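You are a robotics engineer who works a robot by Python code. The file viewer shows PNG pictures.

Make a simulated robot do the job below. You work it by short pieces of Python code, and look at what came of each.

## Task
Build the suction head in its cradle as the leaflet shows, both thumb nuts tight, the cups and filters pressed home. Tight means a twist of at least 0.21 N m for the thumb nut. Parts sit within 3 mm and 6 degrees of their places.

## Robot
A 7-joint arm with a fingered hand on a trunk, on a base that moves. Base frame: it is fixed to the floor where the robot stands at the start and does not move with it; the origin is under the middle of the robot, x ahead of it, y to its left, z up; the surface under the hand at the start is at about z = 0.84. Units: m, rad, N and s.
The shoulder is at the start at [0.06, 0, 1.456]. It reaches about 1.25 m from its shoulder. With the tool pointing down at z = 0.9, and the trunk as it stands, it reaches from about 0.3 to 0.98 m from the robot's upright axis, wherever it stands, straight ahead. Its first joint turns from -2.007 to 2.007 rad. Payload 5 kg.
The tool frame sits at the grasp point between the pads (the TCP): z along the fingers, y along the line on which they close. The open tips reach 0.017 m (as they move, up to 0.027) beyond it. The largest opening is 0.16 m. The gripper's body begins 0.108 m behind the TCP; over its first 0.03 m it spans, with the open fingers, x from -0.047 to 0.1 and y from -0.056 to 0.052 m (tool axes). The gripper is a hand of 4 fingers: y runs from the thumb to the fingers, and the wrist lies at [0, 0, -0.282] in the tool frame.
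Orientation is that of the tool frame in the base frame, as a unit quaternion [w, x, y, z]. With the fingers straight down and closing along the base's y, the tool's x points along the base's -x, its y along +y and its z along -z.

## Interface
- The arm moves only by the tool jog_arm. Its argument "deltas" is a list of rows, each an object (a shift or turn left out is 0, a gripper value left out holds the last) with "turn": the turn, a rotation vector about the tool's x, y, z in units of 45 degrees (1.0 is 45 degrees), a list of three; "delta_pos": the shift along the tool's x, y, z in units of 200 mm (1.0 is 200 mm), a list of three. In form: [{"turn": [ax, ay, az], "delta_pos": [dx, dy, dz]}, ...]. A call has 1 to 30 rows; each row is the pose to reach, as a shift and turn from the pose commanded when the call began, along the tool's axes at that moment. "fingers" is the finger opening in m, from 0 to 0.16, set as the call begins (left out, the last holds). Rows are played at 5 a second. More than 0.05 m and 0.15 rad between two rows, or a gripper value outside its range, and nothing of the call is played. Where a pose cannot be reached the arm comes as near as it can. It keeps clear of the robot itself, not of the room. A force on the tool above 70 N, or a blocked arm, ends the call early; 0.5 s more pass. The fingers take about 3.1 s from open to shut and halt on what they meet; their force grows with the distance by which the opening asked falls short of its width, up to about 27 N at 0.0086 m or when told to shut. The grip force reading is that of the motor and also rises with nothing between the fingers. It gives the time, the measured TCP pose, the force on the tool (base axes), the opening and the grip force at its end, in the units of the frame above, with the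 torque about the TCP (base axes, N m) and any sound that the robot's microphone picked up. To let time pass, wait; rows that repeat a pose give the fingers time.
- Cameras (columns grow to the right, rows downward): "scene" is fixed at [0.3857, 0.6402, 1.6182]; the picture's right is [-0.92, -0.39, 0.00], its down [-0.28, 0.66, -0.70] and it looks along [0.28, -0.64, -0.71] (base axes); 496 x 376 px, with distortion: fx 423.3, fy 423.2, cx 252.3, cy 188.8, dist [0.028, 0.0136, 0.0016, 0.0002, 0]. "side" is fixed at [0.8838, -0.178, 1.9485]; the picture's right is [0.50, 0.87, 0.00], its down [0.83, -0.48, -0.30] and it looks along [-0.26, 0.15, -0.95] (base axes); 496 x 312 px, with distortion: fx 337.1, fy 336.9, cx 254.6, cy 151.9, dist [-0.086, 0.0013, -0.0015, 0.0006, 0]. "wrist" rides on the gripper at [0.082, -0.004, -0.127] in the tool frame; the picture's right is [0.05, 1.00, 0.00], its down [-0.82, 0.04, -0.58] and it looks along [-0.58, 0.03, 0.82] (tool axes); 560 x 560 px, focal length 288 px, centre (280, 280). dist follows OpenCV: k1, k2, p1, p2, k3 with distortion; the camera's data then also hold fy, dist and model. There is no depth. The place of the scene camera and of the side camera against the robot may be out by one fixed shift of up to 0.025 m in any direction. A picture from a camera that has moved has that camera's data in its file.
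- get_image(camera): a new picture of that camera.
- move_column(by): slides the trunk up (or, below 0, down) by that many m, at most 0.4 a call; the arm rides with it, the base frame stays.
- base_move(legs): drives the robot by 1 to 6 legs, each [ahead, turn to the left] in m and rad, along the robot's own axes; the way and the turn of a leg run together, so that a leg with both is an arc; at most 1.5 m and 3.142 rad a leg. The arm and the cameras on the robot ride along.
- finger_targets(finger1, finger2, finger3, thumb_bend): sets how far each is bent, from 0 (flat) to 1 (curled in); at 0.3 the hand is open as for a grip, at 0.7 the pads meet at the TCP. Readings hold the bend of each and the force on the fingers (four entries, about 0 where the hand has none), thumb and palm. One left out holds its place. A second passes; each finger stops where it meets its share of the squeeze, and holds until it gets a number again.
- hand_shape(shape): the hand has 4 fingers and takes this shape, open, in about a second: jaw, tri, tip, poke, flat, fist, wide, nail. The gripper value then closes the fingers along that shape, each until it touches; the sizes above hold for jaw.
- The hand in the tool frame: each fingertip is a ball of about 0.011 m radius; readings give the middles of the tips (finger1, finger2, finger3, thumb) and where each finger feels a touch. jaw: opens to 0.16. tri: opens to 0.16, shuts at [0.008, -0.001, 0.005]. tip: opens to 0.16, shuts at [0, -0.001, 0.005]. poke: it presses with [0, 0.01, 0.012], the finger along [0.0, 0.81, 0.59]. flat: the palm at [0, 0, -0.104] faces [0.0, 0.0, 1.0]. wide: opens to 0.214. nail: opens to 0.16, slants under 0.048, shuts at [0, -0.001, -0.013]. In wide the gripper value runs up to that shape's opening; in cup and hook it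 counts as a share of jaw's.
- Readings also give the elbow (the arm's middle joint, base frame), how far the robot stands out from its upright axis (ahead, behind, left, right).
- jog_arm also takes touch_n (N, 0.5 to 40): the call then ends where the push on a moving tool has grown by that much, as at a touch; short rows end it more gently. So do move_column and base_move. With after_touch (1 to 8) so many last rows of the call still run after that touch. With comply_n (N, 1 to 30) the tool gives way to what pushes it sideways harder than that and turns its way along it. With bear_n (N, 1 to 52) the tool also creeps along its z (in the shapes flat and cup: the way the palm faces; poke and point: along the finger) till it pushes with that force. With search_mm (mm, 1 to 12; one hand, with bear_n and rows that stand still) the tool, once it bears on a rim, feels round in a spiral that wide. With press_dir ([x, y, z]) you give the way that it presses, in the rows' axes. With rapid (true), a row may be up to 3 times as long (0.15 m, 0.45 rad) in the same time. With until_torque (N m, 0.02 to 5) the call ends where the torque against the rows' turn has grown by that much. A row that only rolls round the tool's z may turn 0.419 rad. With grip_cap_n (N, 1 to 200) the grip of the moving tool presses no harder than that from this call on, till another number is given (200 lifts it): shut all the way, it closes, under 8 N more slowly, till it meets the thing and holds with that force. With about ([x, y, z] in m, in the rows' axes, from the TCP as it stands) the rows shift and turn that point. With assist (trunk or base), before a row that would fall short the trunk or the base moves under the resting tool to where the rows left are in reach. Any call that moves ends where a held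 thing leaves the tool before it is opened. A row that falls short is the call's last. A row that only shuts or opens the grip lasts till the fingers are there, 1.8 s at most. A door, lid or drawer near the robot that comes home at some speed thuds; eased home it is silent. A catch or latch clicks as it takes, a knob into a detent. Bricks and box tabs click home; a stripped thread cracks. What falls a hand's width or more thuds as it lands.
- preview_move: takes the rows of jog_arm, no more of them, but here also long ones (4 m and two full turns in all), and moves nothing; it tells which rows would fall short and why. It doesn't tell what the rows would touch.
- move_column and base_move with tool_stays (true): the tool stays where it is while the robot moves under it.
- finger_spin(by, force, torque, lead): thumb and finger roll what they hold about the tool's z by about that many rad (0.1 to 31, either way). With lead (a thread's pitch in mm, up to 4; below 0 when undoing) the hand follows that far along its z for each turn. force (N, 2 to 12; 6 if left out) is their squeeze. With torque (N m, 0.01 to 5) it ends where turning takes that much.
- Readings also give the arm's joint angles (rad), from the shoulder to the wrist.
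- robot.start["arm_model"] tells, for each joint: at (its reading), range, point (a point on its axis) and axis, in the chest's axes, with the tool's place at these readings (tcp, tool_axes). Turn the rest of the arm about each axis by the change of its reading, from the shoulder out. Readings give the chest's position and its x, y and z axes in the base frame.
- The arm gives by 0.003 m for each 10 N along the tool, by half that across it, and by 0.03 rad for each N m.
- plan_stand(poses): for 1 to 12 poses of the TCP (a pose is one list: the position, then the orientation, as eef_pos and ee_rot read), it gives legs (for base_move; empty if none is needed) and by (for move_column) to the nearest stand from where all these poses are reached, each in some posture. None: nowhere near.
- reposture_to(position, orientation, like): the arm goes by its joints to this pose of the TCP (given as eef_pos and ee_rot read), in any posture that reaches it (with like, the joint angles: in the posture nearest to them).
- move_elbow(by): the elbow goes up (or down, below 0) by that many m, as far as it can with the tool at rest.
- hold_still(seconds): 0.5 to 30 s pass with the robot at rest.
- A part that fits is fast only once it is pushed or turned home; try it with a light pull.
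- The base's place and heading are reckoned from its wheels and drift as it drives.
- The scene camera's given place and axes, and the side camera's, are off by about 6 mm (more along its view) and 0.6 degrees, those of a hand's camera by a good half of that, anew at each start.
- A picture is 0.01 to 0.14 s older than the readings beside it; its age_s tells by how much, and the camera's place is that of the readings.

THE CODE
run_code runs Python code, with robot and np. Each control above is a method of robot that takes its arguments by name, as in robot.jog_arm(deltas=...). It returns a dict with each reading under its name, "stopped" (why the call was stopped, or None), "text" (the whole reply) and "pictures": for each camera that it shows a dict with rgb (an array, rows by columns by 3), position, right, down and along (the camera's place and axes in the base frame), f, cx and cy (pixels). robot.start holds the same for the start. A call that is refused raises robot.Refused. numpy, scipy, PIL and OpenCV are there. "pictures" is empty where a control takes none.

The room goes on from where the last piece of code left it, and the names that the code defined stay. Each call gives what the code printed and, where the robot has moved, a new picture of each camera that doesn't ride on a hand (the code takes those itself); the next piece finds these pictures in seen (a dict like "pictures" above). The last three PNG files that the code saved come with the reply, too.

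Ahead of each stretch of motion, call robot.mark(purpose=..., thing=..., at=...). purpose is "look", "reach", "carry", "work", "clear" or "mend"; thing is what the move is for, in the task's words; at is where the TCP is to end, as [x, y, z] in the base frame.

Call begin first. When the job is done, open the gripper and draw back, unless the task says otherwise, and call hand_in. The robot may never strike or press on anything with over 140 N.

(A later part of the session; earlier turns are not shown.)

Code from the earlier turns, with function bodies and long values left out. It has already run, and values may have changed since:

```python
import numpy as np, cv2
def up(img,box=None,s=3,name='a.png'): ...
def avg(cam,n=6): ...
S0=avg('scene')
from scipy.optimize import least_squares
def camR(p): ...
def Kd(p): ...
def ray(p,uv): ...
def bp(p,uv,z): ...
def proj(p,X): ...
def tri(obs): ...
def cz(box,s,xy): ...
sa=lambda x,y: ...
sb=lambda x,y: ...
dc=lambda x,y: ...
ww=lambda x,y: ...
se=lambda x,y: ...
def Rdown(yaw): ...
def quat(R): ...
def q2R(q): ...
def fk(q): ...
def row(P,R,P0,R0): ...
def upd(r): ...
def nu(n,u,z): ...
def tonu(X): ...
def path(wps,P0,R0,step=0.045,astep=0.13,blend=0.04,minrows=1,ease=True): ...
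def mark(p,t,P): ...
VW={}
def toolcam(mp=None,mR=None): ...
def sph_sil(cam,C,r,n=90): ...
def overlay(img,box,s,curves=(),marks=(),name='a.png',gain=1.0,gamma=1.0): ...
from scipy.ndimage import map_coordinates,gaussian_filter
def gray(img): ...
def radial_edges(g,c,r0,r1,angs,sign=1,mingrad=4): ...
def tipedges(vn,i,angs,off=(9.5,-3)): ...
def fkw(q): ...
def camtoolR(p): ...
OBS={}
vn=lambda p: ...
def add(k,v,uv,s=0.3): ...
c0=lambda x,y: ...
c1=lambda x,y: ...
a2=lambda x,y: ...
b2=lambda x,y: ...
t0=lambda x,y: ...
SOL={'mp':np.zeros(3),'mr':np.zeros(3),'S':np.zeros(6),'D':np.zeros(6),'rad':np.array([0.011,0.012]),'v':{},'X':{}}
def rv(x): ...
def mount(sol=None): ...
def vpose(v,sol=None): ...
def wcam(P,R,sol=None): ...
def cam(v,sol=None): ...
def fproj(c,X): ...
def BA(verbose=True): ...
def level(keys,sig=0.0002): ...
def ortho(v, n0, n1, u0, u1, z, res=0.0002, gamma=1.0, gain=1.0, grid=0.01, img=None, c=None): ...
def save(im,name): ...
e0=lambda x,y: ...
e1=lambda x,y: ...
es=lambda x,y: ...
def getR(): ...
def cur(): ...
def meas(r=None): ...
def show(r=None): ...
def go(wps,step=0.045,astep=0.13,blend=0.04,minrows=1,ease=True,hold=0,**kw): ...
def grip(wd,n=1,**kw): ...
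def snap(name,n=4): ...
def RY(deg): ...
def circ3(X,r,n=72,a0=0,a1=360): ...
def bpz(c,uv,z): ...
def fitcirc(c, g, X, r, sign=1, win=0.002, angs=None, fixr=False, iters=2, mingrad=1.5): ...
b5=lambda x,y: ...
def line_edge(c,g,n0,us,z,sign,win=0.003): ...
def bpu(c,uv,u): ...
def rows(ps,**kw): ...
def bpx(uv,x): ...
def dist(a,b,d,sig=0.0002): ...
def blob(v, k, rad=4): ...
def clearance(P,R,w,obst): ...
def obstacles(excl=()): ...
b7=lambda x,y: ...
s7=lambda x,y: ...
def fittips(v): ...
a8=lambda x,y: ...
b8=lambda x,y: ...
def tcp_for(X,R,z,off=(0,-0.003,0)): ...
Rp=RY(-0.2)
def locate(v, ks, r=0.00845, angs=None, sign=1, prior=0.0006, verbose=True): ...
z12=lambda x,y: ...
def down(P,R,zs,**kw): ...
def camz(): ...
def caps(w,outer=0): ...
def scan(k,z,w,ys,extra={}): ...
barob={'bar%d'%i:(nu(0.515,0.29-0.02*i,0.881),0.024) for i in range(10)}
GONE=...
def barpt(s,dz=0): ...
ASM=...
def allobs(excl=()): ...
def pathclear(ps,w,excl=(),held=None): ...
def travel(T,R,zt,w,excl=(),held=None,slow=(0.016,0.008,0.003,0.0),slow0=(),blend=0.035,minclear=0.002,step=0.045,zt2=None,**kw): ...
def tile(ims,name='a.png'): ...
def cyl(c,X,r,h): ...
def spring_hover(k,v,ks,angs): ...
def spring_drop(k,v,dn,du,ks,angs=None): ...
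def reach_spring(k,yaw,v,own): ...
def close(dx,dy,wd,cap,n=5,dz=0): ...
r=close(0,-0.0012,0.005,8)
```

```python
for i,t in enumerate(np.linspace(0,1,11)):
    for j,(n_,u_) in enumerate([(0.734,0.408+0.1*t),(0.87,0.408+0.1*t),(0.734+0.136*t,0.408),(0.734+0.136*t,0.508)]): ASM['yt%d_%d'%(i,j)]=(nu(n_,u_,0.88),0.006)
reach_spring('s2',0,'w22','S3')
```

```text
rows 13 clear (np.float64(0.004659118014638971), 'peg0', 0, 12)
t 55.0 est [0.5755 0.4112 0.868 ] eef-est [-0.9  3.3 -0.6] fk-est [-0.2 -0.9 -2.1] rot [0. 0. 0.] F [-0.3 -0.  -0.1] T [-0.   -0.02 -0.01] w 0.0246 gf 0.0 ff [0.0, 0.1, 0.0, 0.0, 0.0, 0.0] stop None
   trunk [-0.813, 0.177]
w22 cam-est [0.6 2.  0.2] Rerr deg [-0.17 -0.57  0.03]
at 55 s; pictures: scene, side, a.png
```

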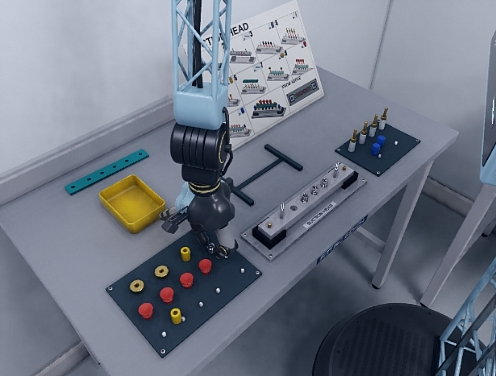

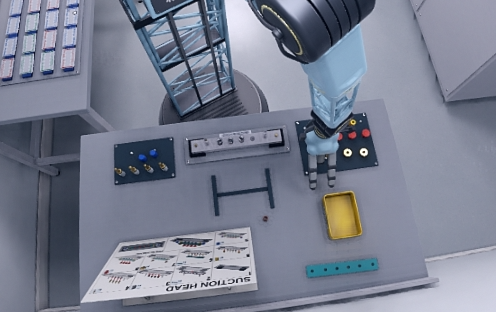

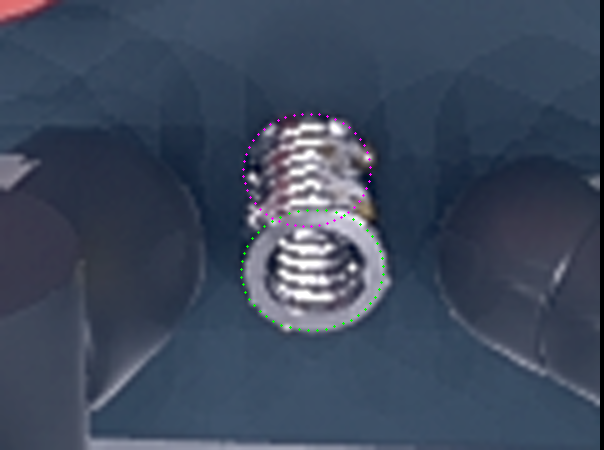

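```python
r=close(0,0,0.005,8,n=4)
assert r['finger forces'][1]>4
GONE.add('s2')
spring_hover('H4','w23',['H4'],{'H4':np.arange(30,150,5)})
up(VW['w23']['rgb'],(200,0,400,400),2,'b.png')
```

```text
t 57.2 est [0.5755 0.4112 0.868 ] eef-est [-0.8  3.2 -0.6] fk-est [ 1.1 -0.5 -1.2] rot [0. 0. 0.] F [ 0.  -0.1  1. ] T [-0.01  0.01  0.02] w 0.0114 gf 7.9 ff [0.0, 6.3, 0.0, 0.1, 6.3, 0.0] stop None
   > mean force: [-0.02, -0.25, -0.07]
   > touch: [-, [0.0, 0.0065, 0.0057], -, [0.0013, -0.0084, 0.0035]]
   trunk [-0.813, 0.177]
rows 12 clear (np.float64(0.01200359477165221), 'peg0', 0, 0)
t 60.2 est [0.5159 0.2125 0.9078] eef-est [-0.5  1.5  0. ] fk-est [ 1.8 -1.3 -2.2] rot [ 0.   0.  -0.2] F [-0.8  0.1  0.5] T [-0.   -0.04  0.01] w 0.0109 gf 7.9 ff [0.0, 6.3, 0.0, 0.0, 6.2, 0.0] stop None
   > touch: [-, [0.0, 0.0065, 0.0063], -, [0.0003, -0.0083, 0.0029]]
   trunk [-0.813, 0.177]
w23 cam-est [3.4 1.3 0.3] Rerr deg [-0.2  -0.29  0.09]
  H4 [-0.16 -0.05  0.  ] 8.45 24 0.1
locate w23 d mm [ 0.15  0.04 -0.01]
at 60 s; pictures: scene, side, a.png, b.png
```

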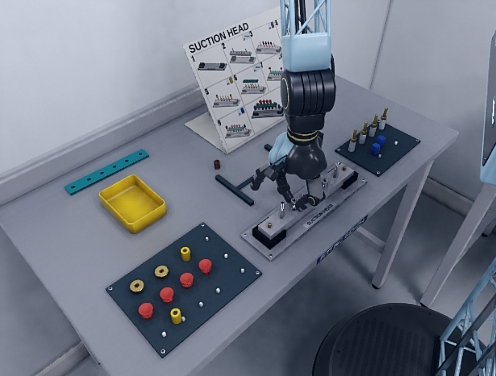

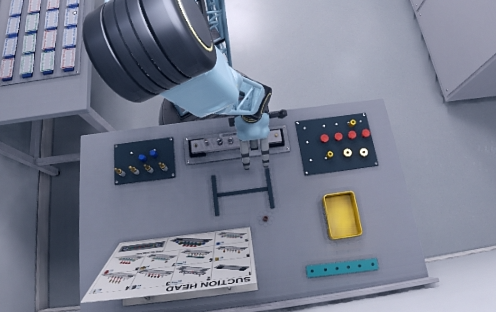

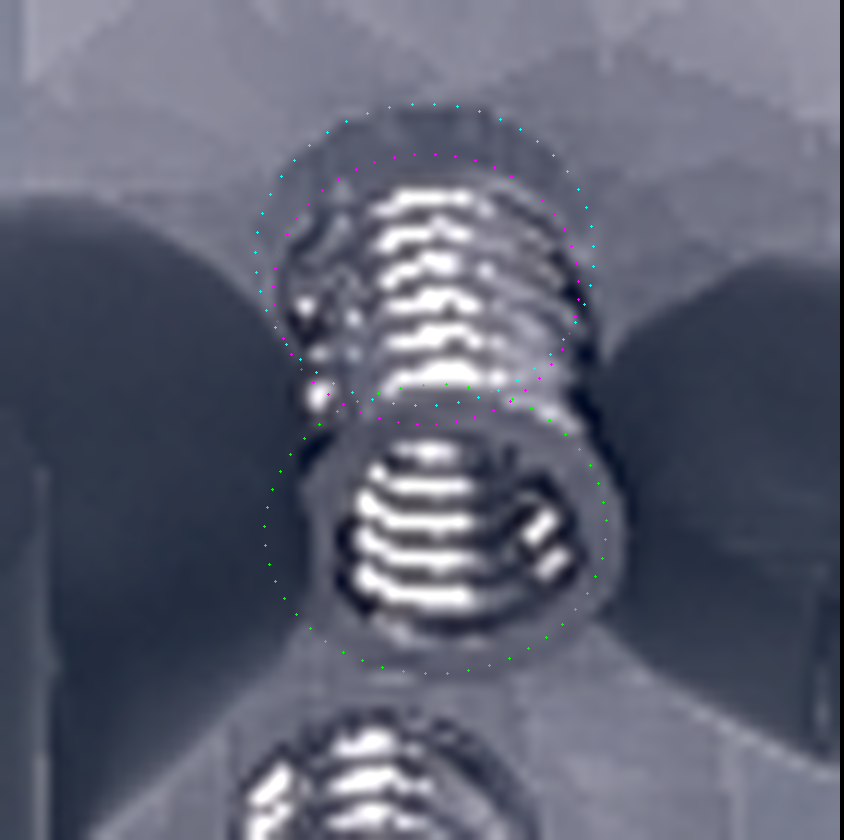

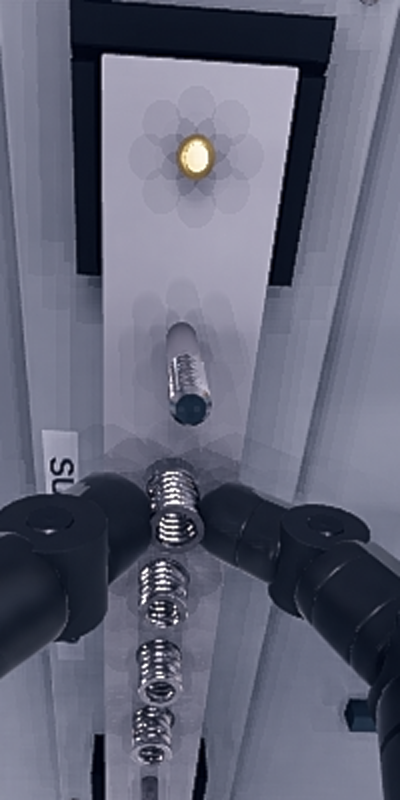

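```python
ok=spring_drop('H4','w24',-0.0008,0.0005,['H4'],{'H4':np.arange(30,150,5)})
a=overlay(VW['w11']['rgb'],(245,370,355,460),8,name=None,gamma=0.8)
b=overlay(S0['rgb'],(340,100,400,160),12,name=None,gamma=0.8)
tile([a,b],'b.png')
a=overlay(VW['w0']['rgb'],(10,440,60,480),12,name=None)[::-1,::-1]
b=overlay(VW['w1']['rgb'],(0,275,70,385),6,name=None)[::-1,::-1]
tile([a,b],'c.png')
```

```text
t 61.8 est [0.5151 0.213  0.9013] eef-est [-0.3  1.9 -0.3] fk-est [ 0.2 -0.8 -2.7] rot [ 0.   0.  -0.2] F [ 0.9 -0.8  0.9] T [-0.01 -0.    0.01] w 0.0102 gf 8.0 ff [0.0, 7.1, 0.0, 0.0, 6.4, 0.1] stop None
   > touch: [-, [-0.0005, 0.0073, 0.0072], -, [0.0008, -0.0072, 0.0043]]
   trunk [-0.813, 0.177]
t 63.3 est [0.5151 0.213  0.9013] eef-est [-0.3  1.8 -0.4] fk-est [ 0.3 -0.6 -2.7] rot [ 0.   0.  -0.2] F [ 0.4 -0.1  0.6] T [-0.01 -0.05  0.03] w 0.0253 gf 0.2 ff [0.0, 0.0, 0.0, 0.0, 0.1, 0.1] stop None
   > mean force: [-0.18, 0.15, 0.34]
   trunk [-0.813, 0.177]
w24 cam-est [ 1.   0.7 -1. ] Rerr deg [-0.18 -0.37  0.18]
  H4 [-0.63 -0.75  0.  ] 8.45 24 0.22
locate w24 d mm [ 0.61  0.55 -0.28]
at 63 s; pictures: scene, side, a.png, b.png, c.png
```

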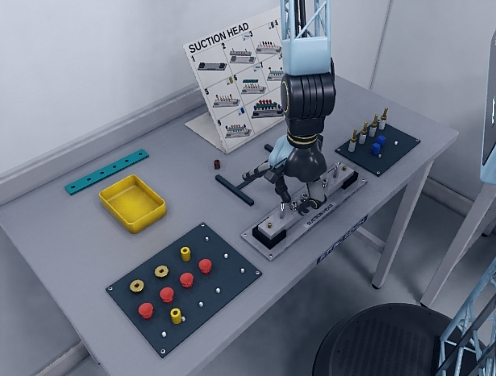

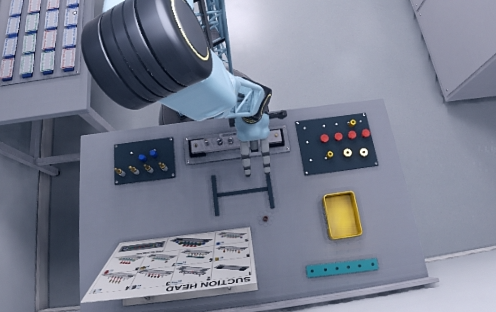

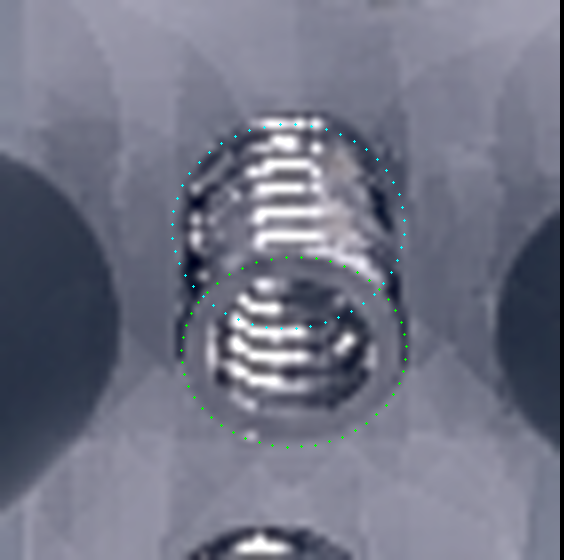

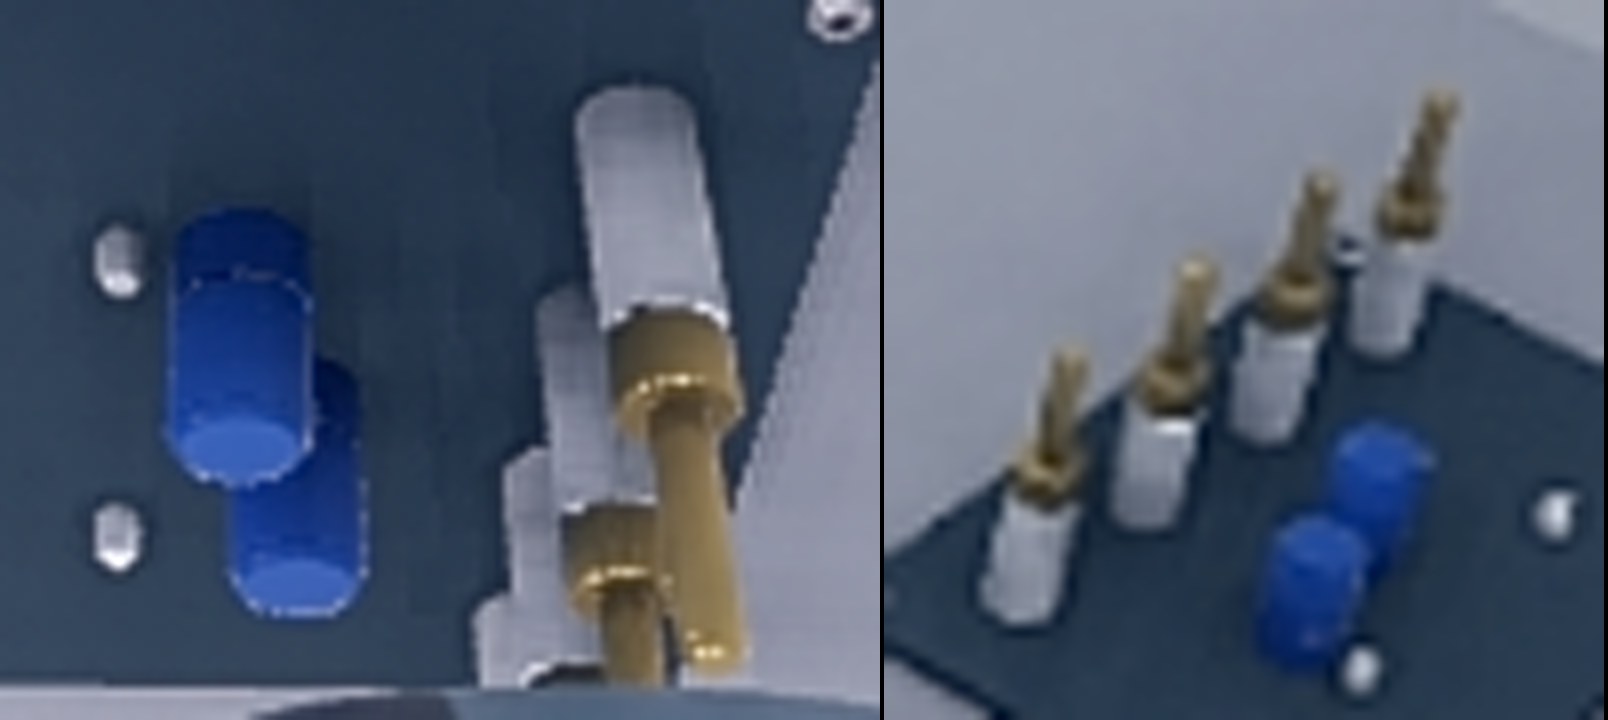

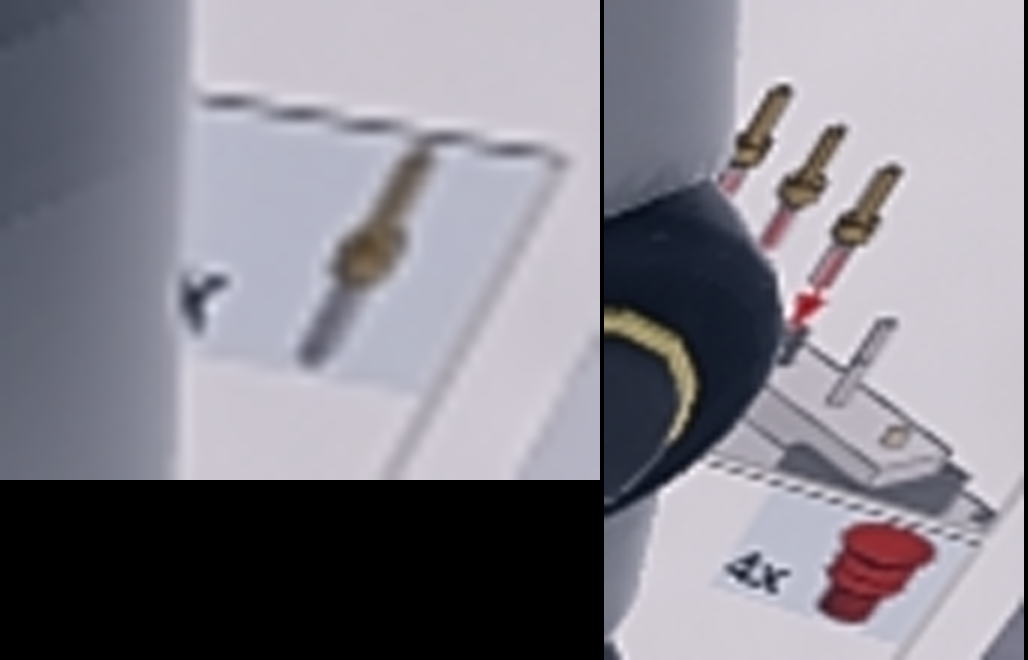

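```python
k11=lambda x,y:cz((245,370),8,(x,y))
for v,ks in [('w11',['H2','H3']),('w17',['H3','H4']),('w20',['H4'])]:
    c=cam(v);g=gray(VW[v]['rgb'])
    for k in ks:
        X,r,E,e=fitcirc(c,g,SOL['X'][k],0.00845,1,0.002,iters=3);add(k,v,fproj(c,X)[0],0.2)
add('cr_c','w11',ww(468,668),.4);add('cr_d','w11',ww(641,673),.4);add('tB2','w11',ww(456,739),.4);add('tB1','w11',k11(840,17),.4)
add('st1','w11',k11(713,651),.4);add('f1','w11',k11(239,447),.4);add('f2','w11',k11(298,586),.4)
add('st1','w0',t0(707,627),.3);add('st2','w0',t0(522,530),.3);add('st3','w0',t0(316,423),.3);add('st4','w0',t0(91,305),.3);add('f1','w0',t0(678,307),.3);add('f2','w0',t0(516,265),.3)
OBS.pop('H1',None);H1=SOL['X']['H1'].copy()
BA(False)
SOL['X']['H1']=SOL['X']['H2']+(SOL['X']['H2']-SOL['X']['H4'])/2
for k in ['H1','H2','H3','H4','st1','st2','st3','st4','f1','f2','tB1']: print(k,tonu(SOL['X'][k]))
def zs_overlay(v,X,prof):
    c=cam(v);return [(fproj(c,circ3(np.r_[X[:2],z],r,40)),i%4) for i,(z,r) in enumerate(prof)]
prof=[(0.844,0.008),(0.874,0.008),(0.884,0.008),(0.914,0.0035)]
fprof=[(0.844,0.009),(0.853,0.010),(0.874,0.009)]
a=overlay(VW['w11']['rgb'],(255,370,355,460),9,zs_overlay('w11',SOL['X']['st1'],prof)+zs_overlay('w11',SOL['X']['f1'],fprof),name=None,gamma=0.8)
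b=overlay(VW['w0']['rgb'],(140,55,240,125),9,zs_overlay('w0',SOL['X']['st4'],prof)+zs_overlay('w0',SOL['X']['st3'],prof),name=None,gamma=0.8)
tile([a,b])
```

```text
cost 72.8 n 644 mount mm [-1.3444 -4.284  -0.2436] +- [0.462  0.5103 0.6432] deg [ 0.021  -0.1684  0.0426] +- [0.0907 0.0805 0.0997] rad [0.0105 0.0122]
H1 [0.5146 0.1043 0.8809]
H2 [0.5147 0.1403 0.8808]
H3 [0.5149 0.1763 0.8807]
H4 [0.515  0.2123 0.8808]
st1 [ 0.5691 -0.0899  0.9142]
st2 [ 0.5691 -0.1378  0.9142]
st3 [ 0.5691 -0.1863  0.9142]
st4 [ 0.5689 -0.2345  0.9142]
f1 [ 0.5162 -0.1229  0.8747]
f2 [ 0.5253 -0.1605  0.8748]
tB1 [ 0.593  -0.0662  0.8461]
at 63 s; pictures: a.png
```

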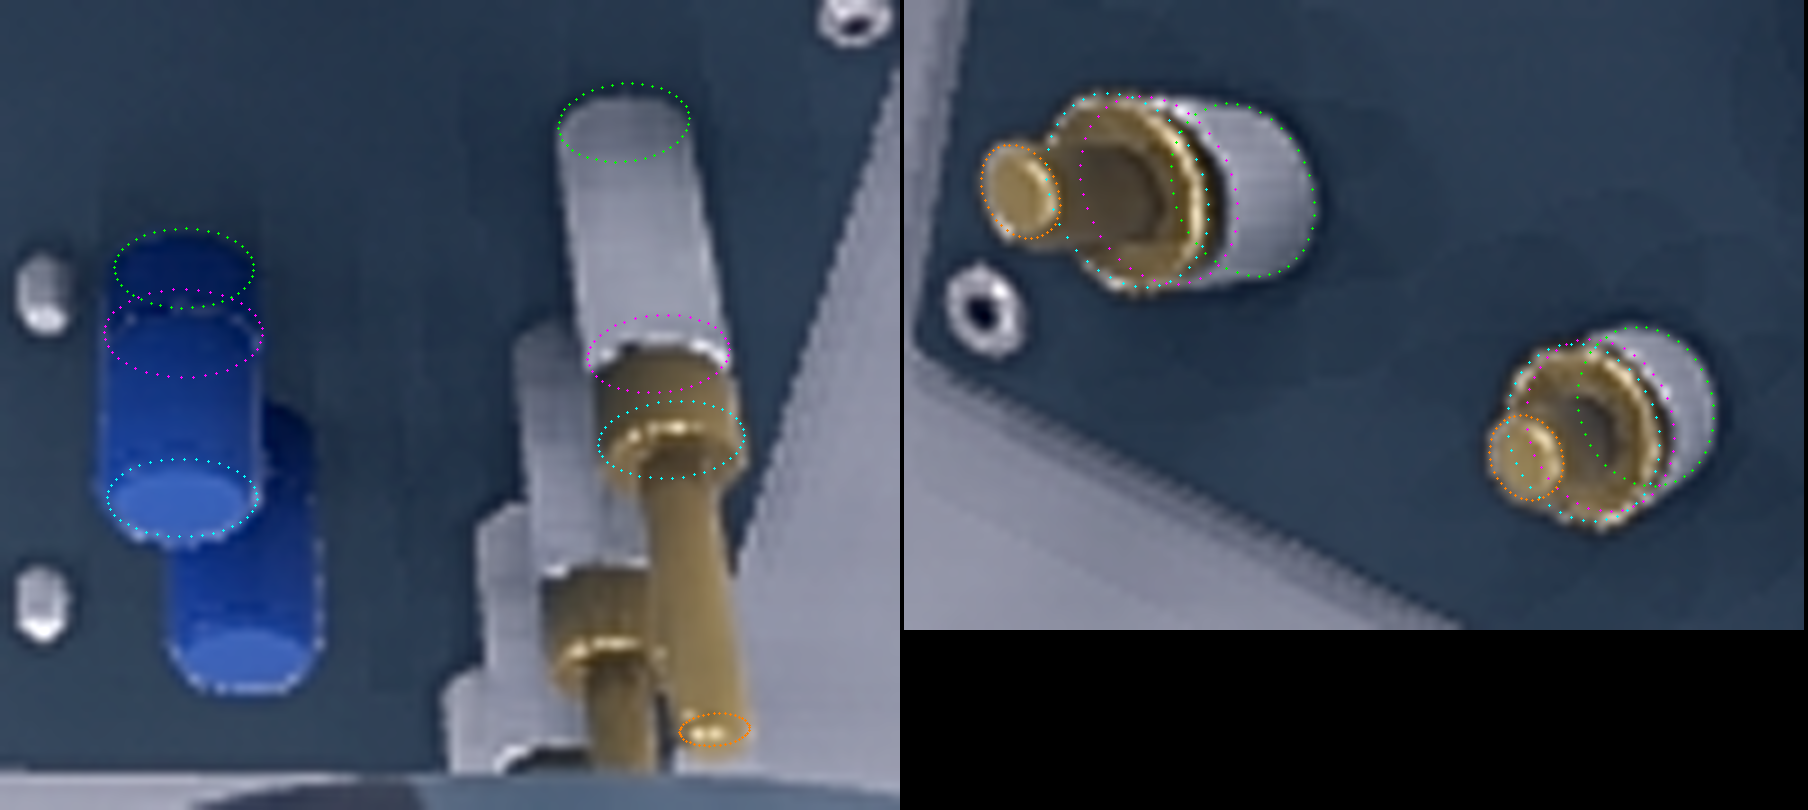

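```python
UB=(SOL['X']['H4']-SOL['X']['H2']);UB[2]=0;UB/=np.linalg.norm(UB);BC=(SOL['X']['H2']+SOL['X']['H3'])/2
R=RY(0);X=SOL['X']['st1'];T=tcp_for(X,R,0.935,(0,0));mark('reach','stem',np.r_[T[:2],0.886])
travel(T,R,0.972,0.026,excl=['S4'],fingers=0.026,slow=(0.008,0.0),blend=0.03)
p=snap('w25');c=cam('w25')
prof=[(0.844,0.008),(0.8755,0.008),(0.885,0.008),(0.9145,0.0037)]
overlay(p['rgb'],(180,80,400,380),4,zs_overlay('w25',SOL['X']['st1'],prof)+zs_overlay('w25',SOL['X']['st2'],prof)+zs_overlay('w25',SOL['X']['f1'],fprof)+[fproj(c,np.array([SOL['X'][k] for k in ['tB1','cr_d','cr_c','tB2']]))],name='a.png',gamma=0.8)
```

```text
rows 11 clear (np.float64(0.011975134185726197), 'st1', 0, 10)
t 66.0 est [ 0.5691 -0.0899  0.935 ] eef-est [-0.9  0.9 -0.3] fk-est [ 0.1 -0.5 -2.7] rot [0. 0. 0.] F [-0.2  0.7  0.5] T [-0.    0.01  0.02] w 0.027 gf 0.0 ff [0.0, 0.0, 0.1, 0.0, 0.0, 0.1] stop None
   trunk [-0.813, 0.177]
w25 cam-est [2.4 0.5 0.7] Rerr deg [-0.14 -0.24 -0.03]
at 66 s; pictures: scene, side, a.png
```

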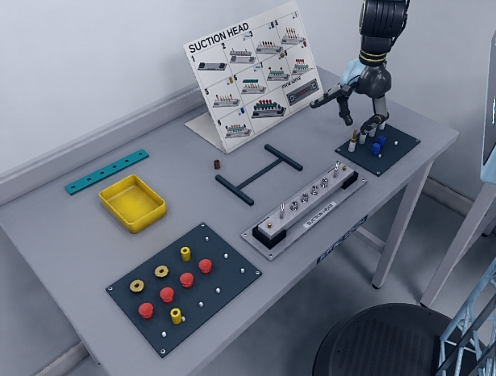

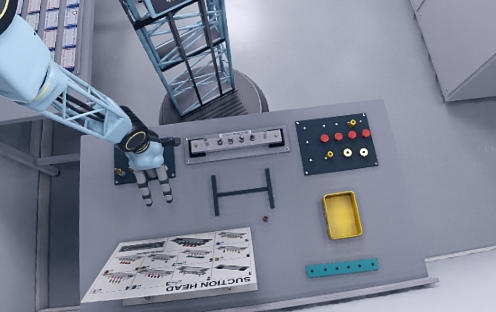

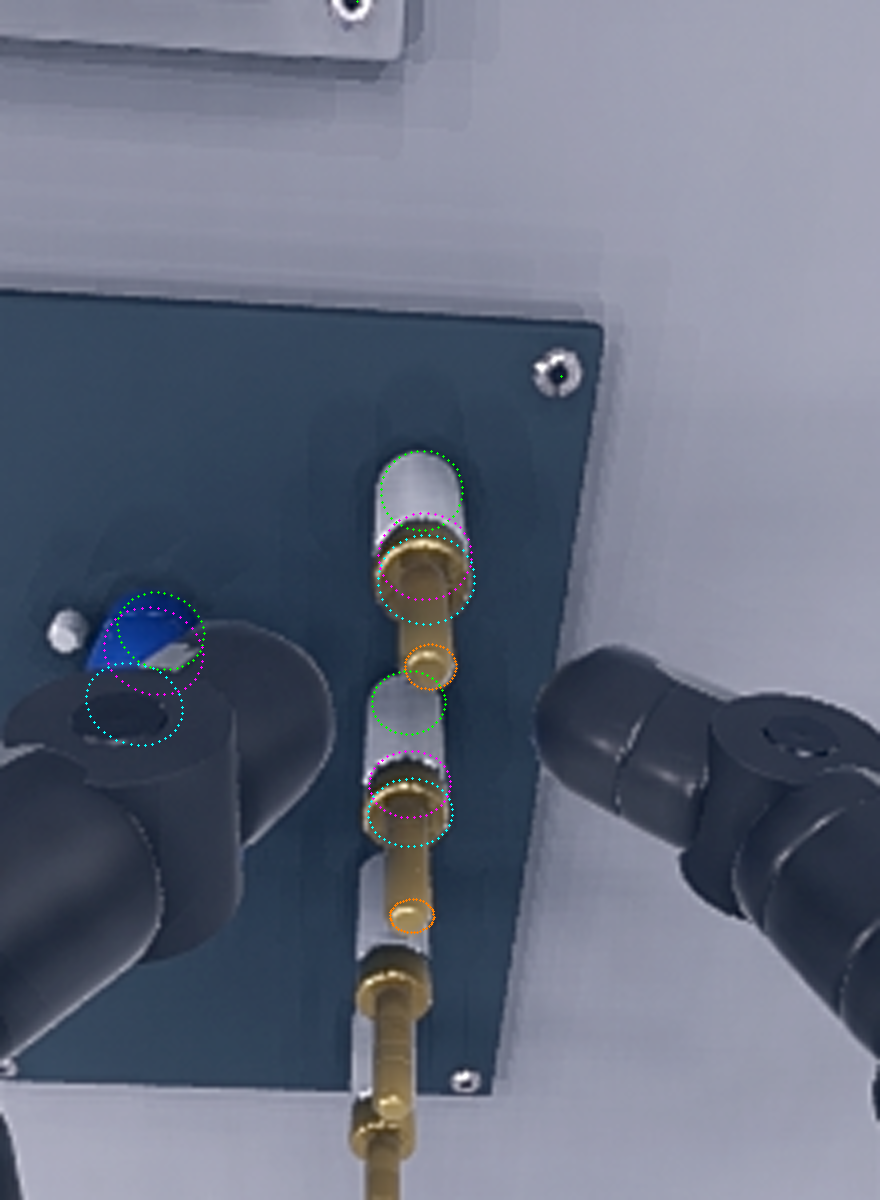

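```python
P,R=cur();P=P+nu(-0.0004,0,0)
down(P,R,[0.928,0.914,0.901,0.892,0.888,0.8865])
p=snap('w26');c=cam('w26')
prof=[(0.844,0.008),(0.877,0.008),(0.885,0.008),(0.9145,0.004)]
tile([overlay(p['rgb'],(235,190,335,330),7,zs_overlay('w26',SOL['X']['st1'],prof),name=None,gamma=0.8),overlay(p['rgb'],(235,190,335,330),7,name=None,gamma=0.8)])
```

```text
t 67.5 est [ 0.5687 -0.0899  0.8865] eef-est [1.4 0.9 0.1] fk-est [ 1.  -1.8 -2.4] rot [0. 0. 0.] F [ 0.5 -0.3  0.2] T [ 0.05  0.01 -0.05] w 0.027 gf 0.0 ff [0.0, 0.0, 0.1, 0.0, 0.1, 0.0] stop None
   trunk [-0.813, 0.177]
w26 cam-est [ 0.9  0.1 -0.5] Rerr deg [-0.15 -0.27 -0.1 ]
at 68 s; pictures: scene, side, a.png
```

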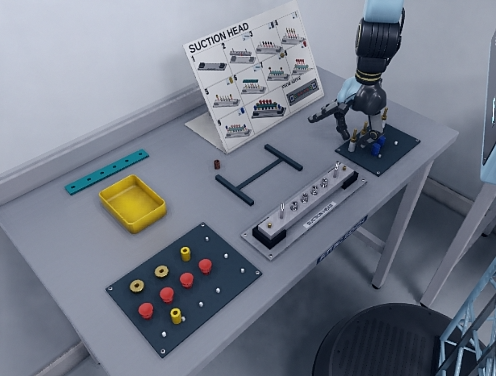

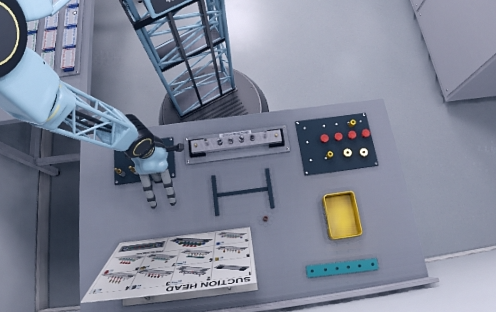

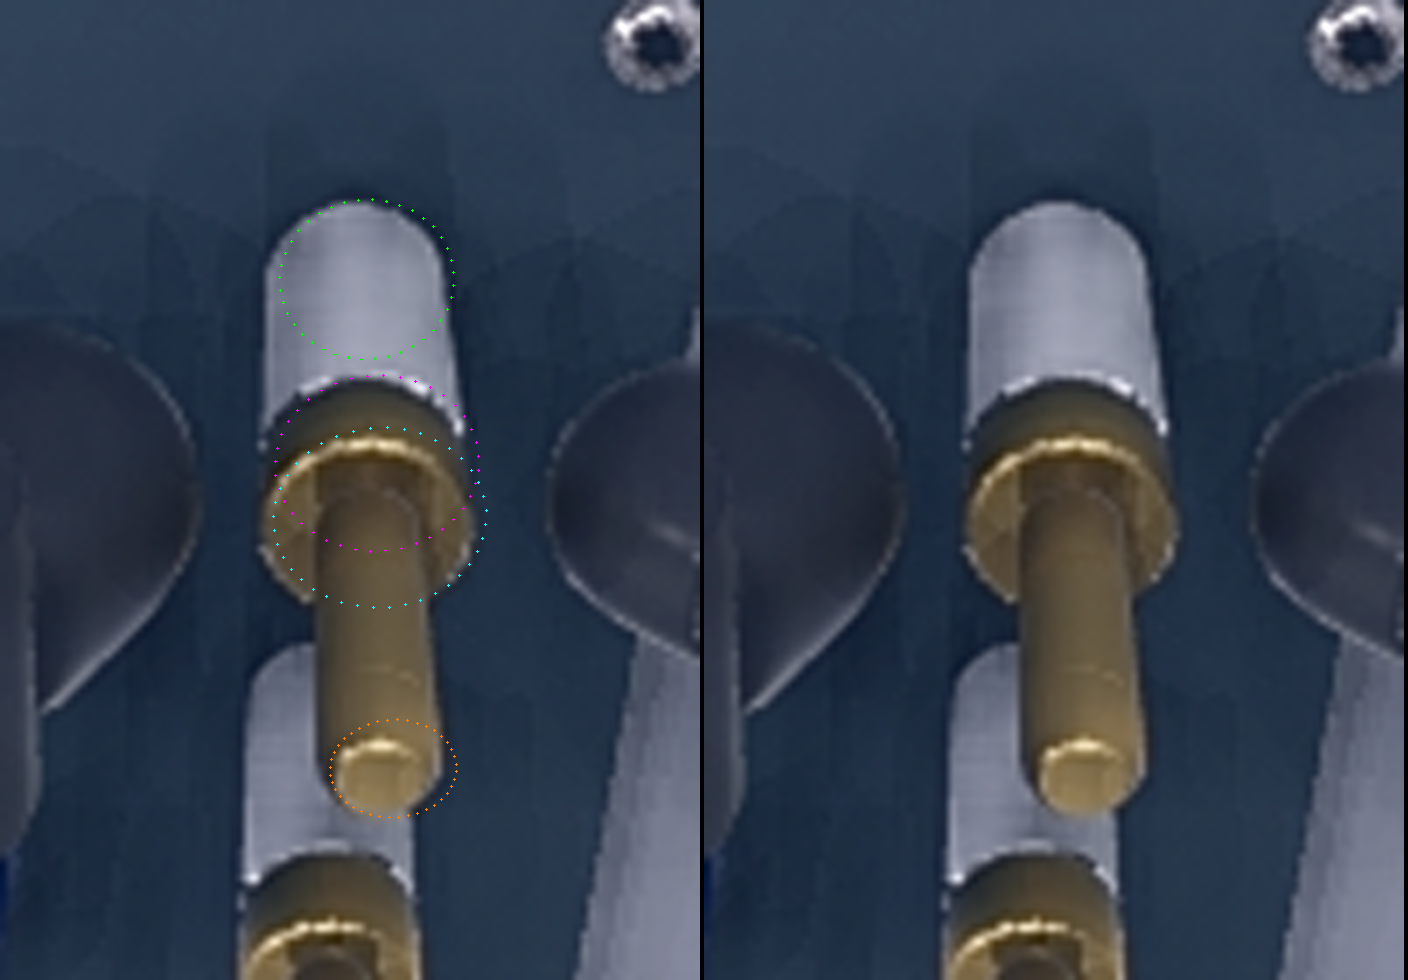

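```python
r=close(0,-0.0006,0.004,10,n=4)
assert r['finger forces'][1]>4
p=snap('w27');im0=overlay(p['rgb'],(245,200,325,320),8,zs_overlay('w27',SOL['X']['st1'],prof[1:]),name=None,gamma=0.8)
GONE.add('st1');ASM['hold1']=(np.r_[SOL['X']['st1'][:2],0.877],0.008)
def stem_hover(k,v,own,zh=0.9435,off=(0,-0.0004)):
    H=SOL['X'][k];T=tcp_for(H,Rp,zh,off);mark('carry','stem through spring '+k[1],np.r_[T[:2],0.9075])
    travel(T,Rp,0.992,0.014,held=(0.004,0.042),excl=[own],slow0=(0.003,0.01,0.022,0.04),blend=0.03)
    p=snap(v);c=cam(v);P,R=vpose(v)
    pr=[(P[2]-0.0095-0.030,0.004),(P[2]-0.0005,0.008),(0.898,0.0075),(P[2]+0.028,0.003)]
    return overlay(p['rgb'],(245,200,325,320),8,zs_overlay(v,H,pr),name=None,gamma=0.8)
im=stem_hover('H4','w28','hold1')
tile([im0,im]);up(VW['w28']['rgb'],(200,0,400,400),2,'b.png')
```

```text
t 69.7 est [ 0.5681 -0.0899  0.8865] eef-est [ 1.   1.4 -1.7] fk-est [ 1.1 -0.6 -2.6] rot [0. 0. 0.] F [1.5 0.5 0.7] T [-0.01 -0.03 -0.01] w 0.0133 gf 9.9 ff [0.0, 8.9, 0.0, 0.1, 7.7, 0.0] stop None
   > mean force: [1.14, -0.43, -0.07]
   > touch: [-, [0.0006, 0.0071, 0.0059], -, [0.0005, -0.0084, 0.0038]]
   trunk [-0.813, 0.177]
w27 cam-est [ 2.5  1.2 -0.6] Rerr deg [-0.03 -0.32 -0.13]
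rows 16 clear (np.float64(0.0035966653694832207), 'S4', 'held', 15)
t 73.2 est [0.5154 0.2123 0.9435] eef-est [ 0.7  0.8 -1.5] fk-est [ 1.  -0.9 -5.1] rot [ 0.   0.  -0.2] F [-0.4 -0.3 -0.5] T [-0.01  0.01  0.03] w 0.0129 gf 9.8 ff [0.1, 8.4, 0.1, 0.1, 8.5, 0.0] stop None
   > touch: [-, [0.0001, 0.0072, 0.0059], -, [0.0016, -0.0091, 0.0044]]
   trunk [-0.813, 0.177]
w28 cam-est [ 1.   1.2 -0.9] Rerr deg [ 0.19 -0.21  0.12]
at 73 s; pictures: scene, side, a.png, b.png
```

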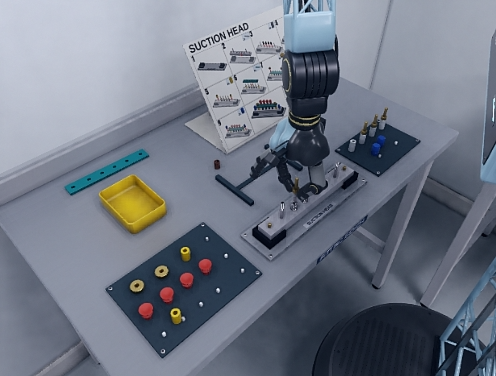

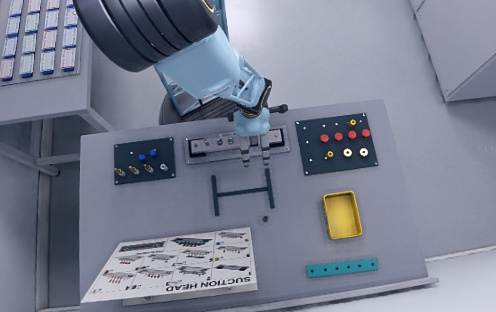

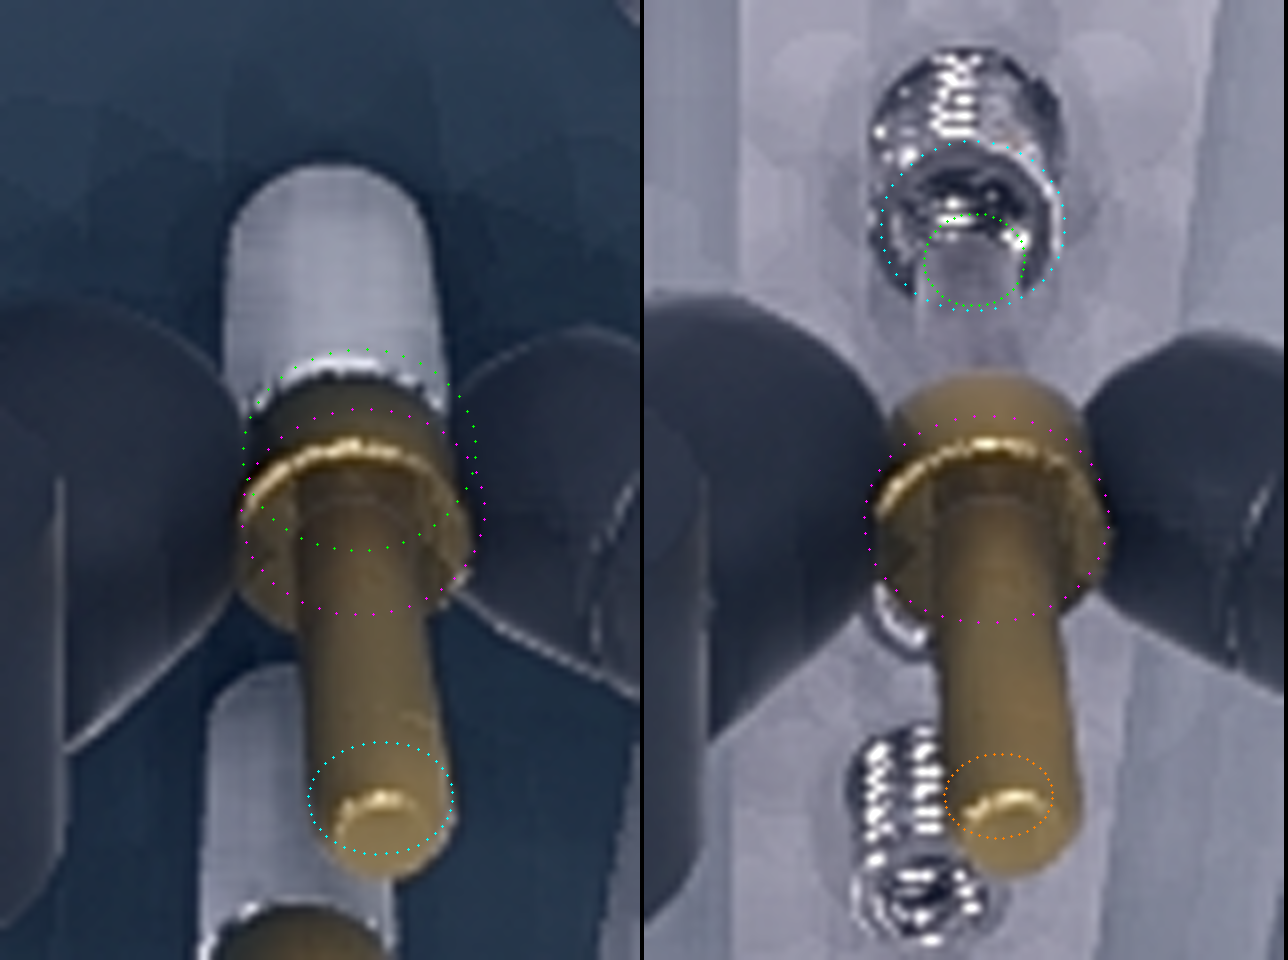

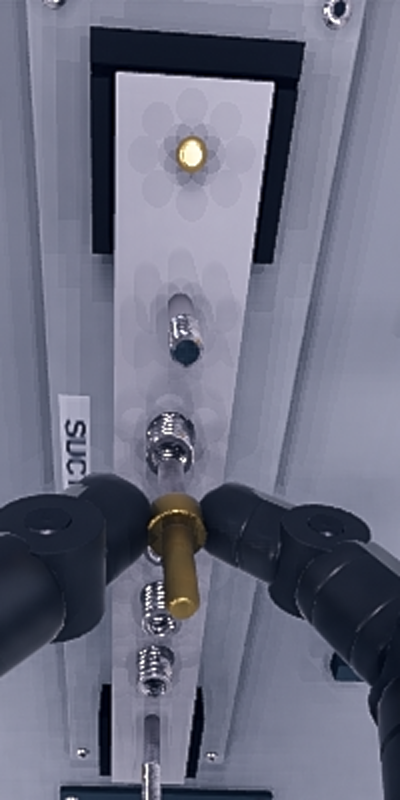

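```python
NB=np.array([UB[1],-UB[0],0]);HW=0.0200;HL=0.150
def bar3(a,b,dz=0): return BC+NB*a+UB*b+np.array([0,0,dz])
def tobar(X): d=np.array(X)-BC;return np.array([d@NB,d@UB,d[2]])
def edge_samples():
    S=[]
    for b in np.arange(-0.148,0.149,0.003):
        S.append((bar3(-HW,b),-NB));S.append((bar3(HW,b),NB))
    for a in np.arange(-0.017,0.0171,0.001):
        S.append((bar3(a,HL),UB));S.append((bar3(a,-HL),-UB))
    return S
def locbar(v,prior=0.001,extra=(),store=True,verbose=True):
    img=VW[v]['rgb'];g=gray(img);old=SOL['v'].get(v,np.zeros(6)).copy();SOL['v'][v]=np.zeros(6);c=cam(v);d=np.zeros(3)
    for it,win in enumerate([3.5,2.0]):
        cc=dict(c);cc['position']=c['position']+d;E=[]
        for X,nv in edge_samples():
            if (X-cc['position'])@cc['along']<0.03: continue
            if (cc['position']-X)@nv>0.0: continue   # side face in view
            t=np.cross(nv,[0,0,1]);uv=fproj(cc,np.array([X,X+t*0.001,X+nv*0.001]))
            if uv[0].min()<8 or uv[0].max()>552: continue
            tt=uv[1]-uv[0];nn=np.array([tt[1],-tt[0]]);nn/=np.linalg.norm(nn)
            if nn@(uv[2]-uv[0])<0: nn=-nn
            s=np.arange(-win-2,win+2.01,0.1);q=uv[0]+np.outer(s,nn);val=map_coordinates(g,[q[:,1],q[:,0]],order=1)
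            dv=-np.gradient(gaussian_filter(val,5,mode='nearest'),0.1);i=np.argmax(dv[20:-20])+20
            if dv[i]<6 or i<=20 or i>=len(s)-21 or val[:12].min()<95 or np.ptp(val[:12])>14: continue
            E.append((X,nn,q[i],abs(nv@UB)>0.5))
        XX=np.array([e[0] for e in E]);nn=np.array([e[1] for e in E]);q=np.array([e[2] for e in E])
        def f(d):
            cc=dict(c);cc['position']=c['position']+d
            return np.r_[((fproj(cc,XX)-q)*nn).sum(1)/0.4,d/prior,np.concatenate([np.zeros(0)]+[(fproj(cc,X)[0]-uv)/s for X,uv,s in extra])]
        o=least_squares(f,d,x_scale=1e-3,loss='cauchy');d=o.x
    sd=np.sqrt(np.diag(np.linalg.inv(o.jac.T@o.jac)))
    SOL['v'][v]=np.r_[d,0,0,0] if store else old
    if verbose: print('locbar',v,'d',np.round(tonu(d)*1e3,2),'before',np.round(tonu(old[:3])*1e3,2),'n',len(E),'ends',sum(e[3] for e in E),'res',round(np.median(np.abs(o.fun[:len(E)]))*0.4,2),'sd',np.round(sd*1e3,2))
    return d
for v in ['w7','w11','w17','w20','w21','w23','w24','w28']: locbar(v,store=v in('w23','w24','w28'))
```

```text
locbar w7 d [0.57 0.07 0.55] before [0.57 0.55 0.87] n 189 ends 24 res 0.18 sd [0.1  0.26 0.13]
locbar w11 d [-0.07  0.16 -0.1 ] before [-0.08  0.23  0.  ] n 128 ends 23 res 0.11 sd [0.09 0.24 0.2 ]
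locbar w17 d [-0.47 -0.26 -0.68] before [-0.46 -0.38  0.02] n 147 ends 25 res 0.19 sd [0.11 0.29 0.2 ]
locbar w20 d [ 0.19 -0.04 -0.65] before [ 0.18  0.05 -0.01] n 174 ends 25 res 0.19 sd [0.13 0.32 0.19]
locbar w21 d [ 0.42 -0.74 -0.43] before [ 0.24 -0.11  0.05] n 184 ends 26 res 0.19 sd [0.13 0.32 0.18]
locbar w23 d [ 0.28 -0.13 -0.85] before [ 0.15  0.04 -0.01] n 228 ends 61 res 0.19 sd [0.03 0.03 0.09]
locbar w24 d [ 0.07 -0.44 -0.71] before [ 0.61  0.55 -0.28] n 239 ends 61 res 0.11 sd [0.03 0.02 0.09]
locbar w28 d [ 0.08 -0.74 -1.5 ] before [0. 0. 0.] n 235 ends 65 res 0.12 sd [0.03 0.03 0.14]
at 73 s; pictures: none, as the robot has not moved
```

```python
HW=0.02007
locbar('w28');c=cam('w28');P,R=vpose('w28')
k8=lambda x,y:cz((245,200),8,(x,y))
H=SOL['X']['H4']
for zt in [0.0005,0.0015,0.0025]:
    a=bpz(c,k8(348,533),P[2]+zt)[0];b=bpz(c,k8(368,833),P[2]+zt+0.0287)[0]
    t=[tonu(bpz(c,k8(323,212),P[2]+zt-0.009-L)[0]-H)[:2]*1e3-[0,3.5] for L in (0.030,0.032)]
    print(zt,'collar',tonu(a-H)[:2]*1e3,'pin',tonu(b-H)[:2]*1e3,'tip L30,L32',t)
print('spring',tonu(bpz(c,k8(322,226),0.898)[0]-H)*1e3)
overlay(VW['w28']['rgb'],(265,200,305,250),16,name='a.png',gamma=0.8)
```

```text
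locbar w28 d [ 0.06 -0.75 -1.3 ] before [ 0.08 -0.74 -1.5 ] n 233 ends 63 res 0.12 sd [0.03 0.03 0.13]
0.0005 collar [ 0.4431 -0.9444] pin [ 0.889  -2.3571] tip L30,L32 [array([-0.7892,  0.2937]), array([-0.7001, -0.6183])]
0.0015 collar [ 0.3751 -0.311 ] pin [ 0.7966 -1.5243] tip L30,L32 [array([-0.8338,  0.7498]), array([-0.7447, -0.1623])]
0.0025 collar [0.3072 0.3224] pin [ 0.7043 -0.6916] tip L30,L32 [array([-0.8783,  1.2058]), array([-0.7892,  0.2937])]
spring [-0.5437 -0.0291 17.232 ]
at 73 s; pictures: a.png
```

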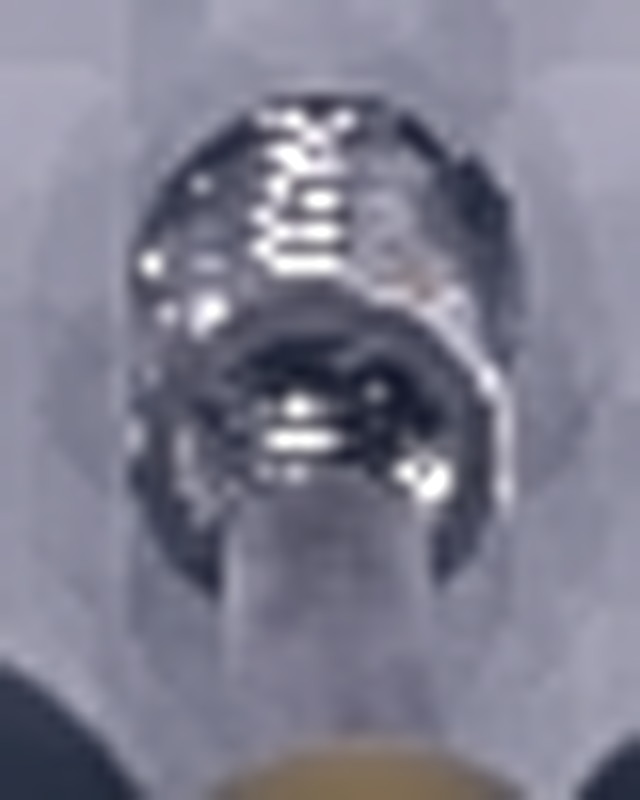

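```python
def stem_down(dn,du,zend=0.9065):
    P,R=cur();P=P+nu(dn,du,0)
    zs=[0.9415,0.9385,0.936,0.9335,0.930,0.926,0.922,0.9185,0.916,0.9135,0.911,0.9085,zend]
    return down(P,R,[z for z in zs if z<P[2]],touch_n=3)
r=stem_down(0.0,0.0002)
p=snap('w29');locbar('w29');c=cam('w29')
prA=[(0.898,0.008),(0.907,0.008),(0.9365,0.003),(0.881,0.00845)]
tile([overlay(p['rgb'],(245,215,325,320),7,zs_overlay('w29',SOL['X']['H4'],prA),name=None,gamma=0.8)])
```

```text
t 76.2 est [0.5154 0.2125 0.9065] eef-est [-0.5  1.  -2.1] fk-est [ 0.4 -0.8 -2.5] rot [ 0.   0.  -0.2] F [0.1 0.  1.9] T [-0.01  0.01  0.01] w 0.0128 gf 10.2 ff [0.0, 8.2, 0.0, 0.0, 8.3, 0.1] stop None
   > touch: [-, [-0.0003, 0.0078, 0.0064], -, [0.0007, -0.0091, 0.0036]]
   trunk [-0.813, 0.177]
w29 cam-est [-0.4  0.6 -0. ] Rerr deg [-0.22 -0.5   0.17]
locbar w29 d [-0.17 -0.34 -0.64] before [0. 0. 0.] n 233 ends 62 res 0.12 sd [0.03 0.03 0.09]
at 76 s; pictures: scene, side, a.png
```

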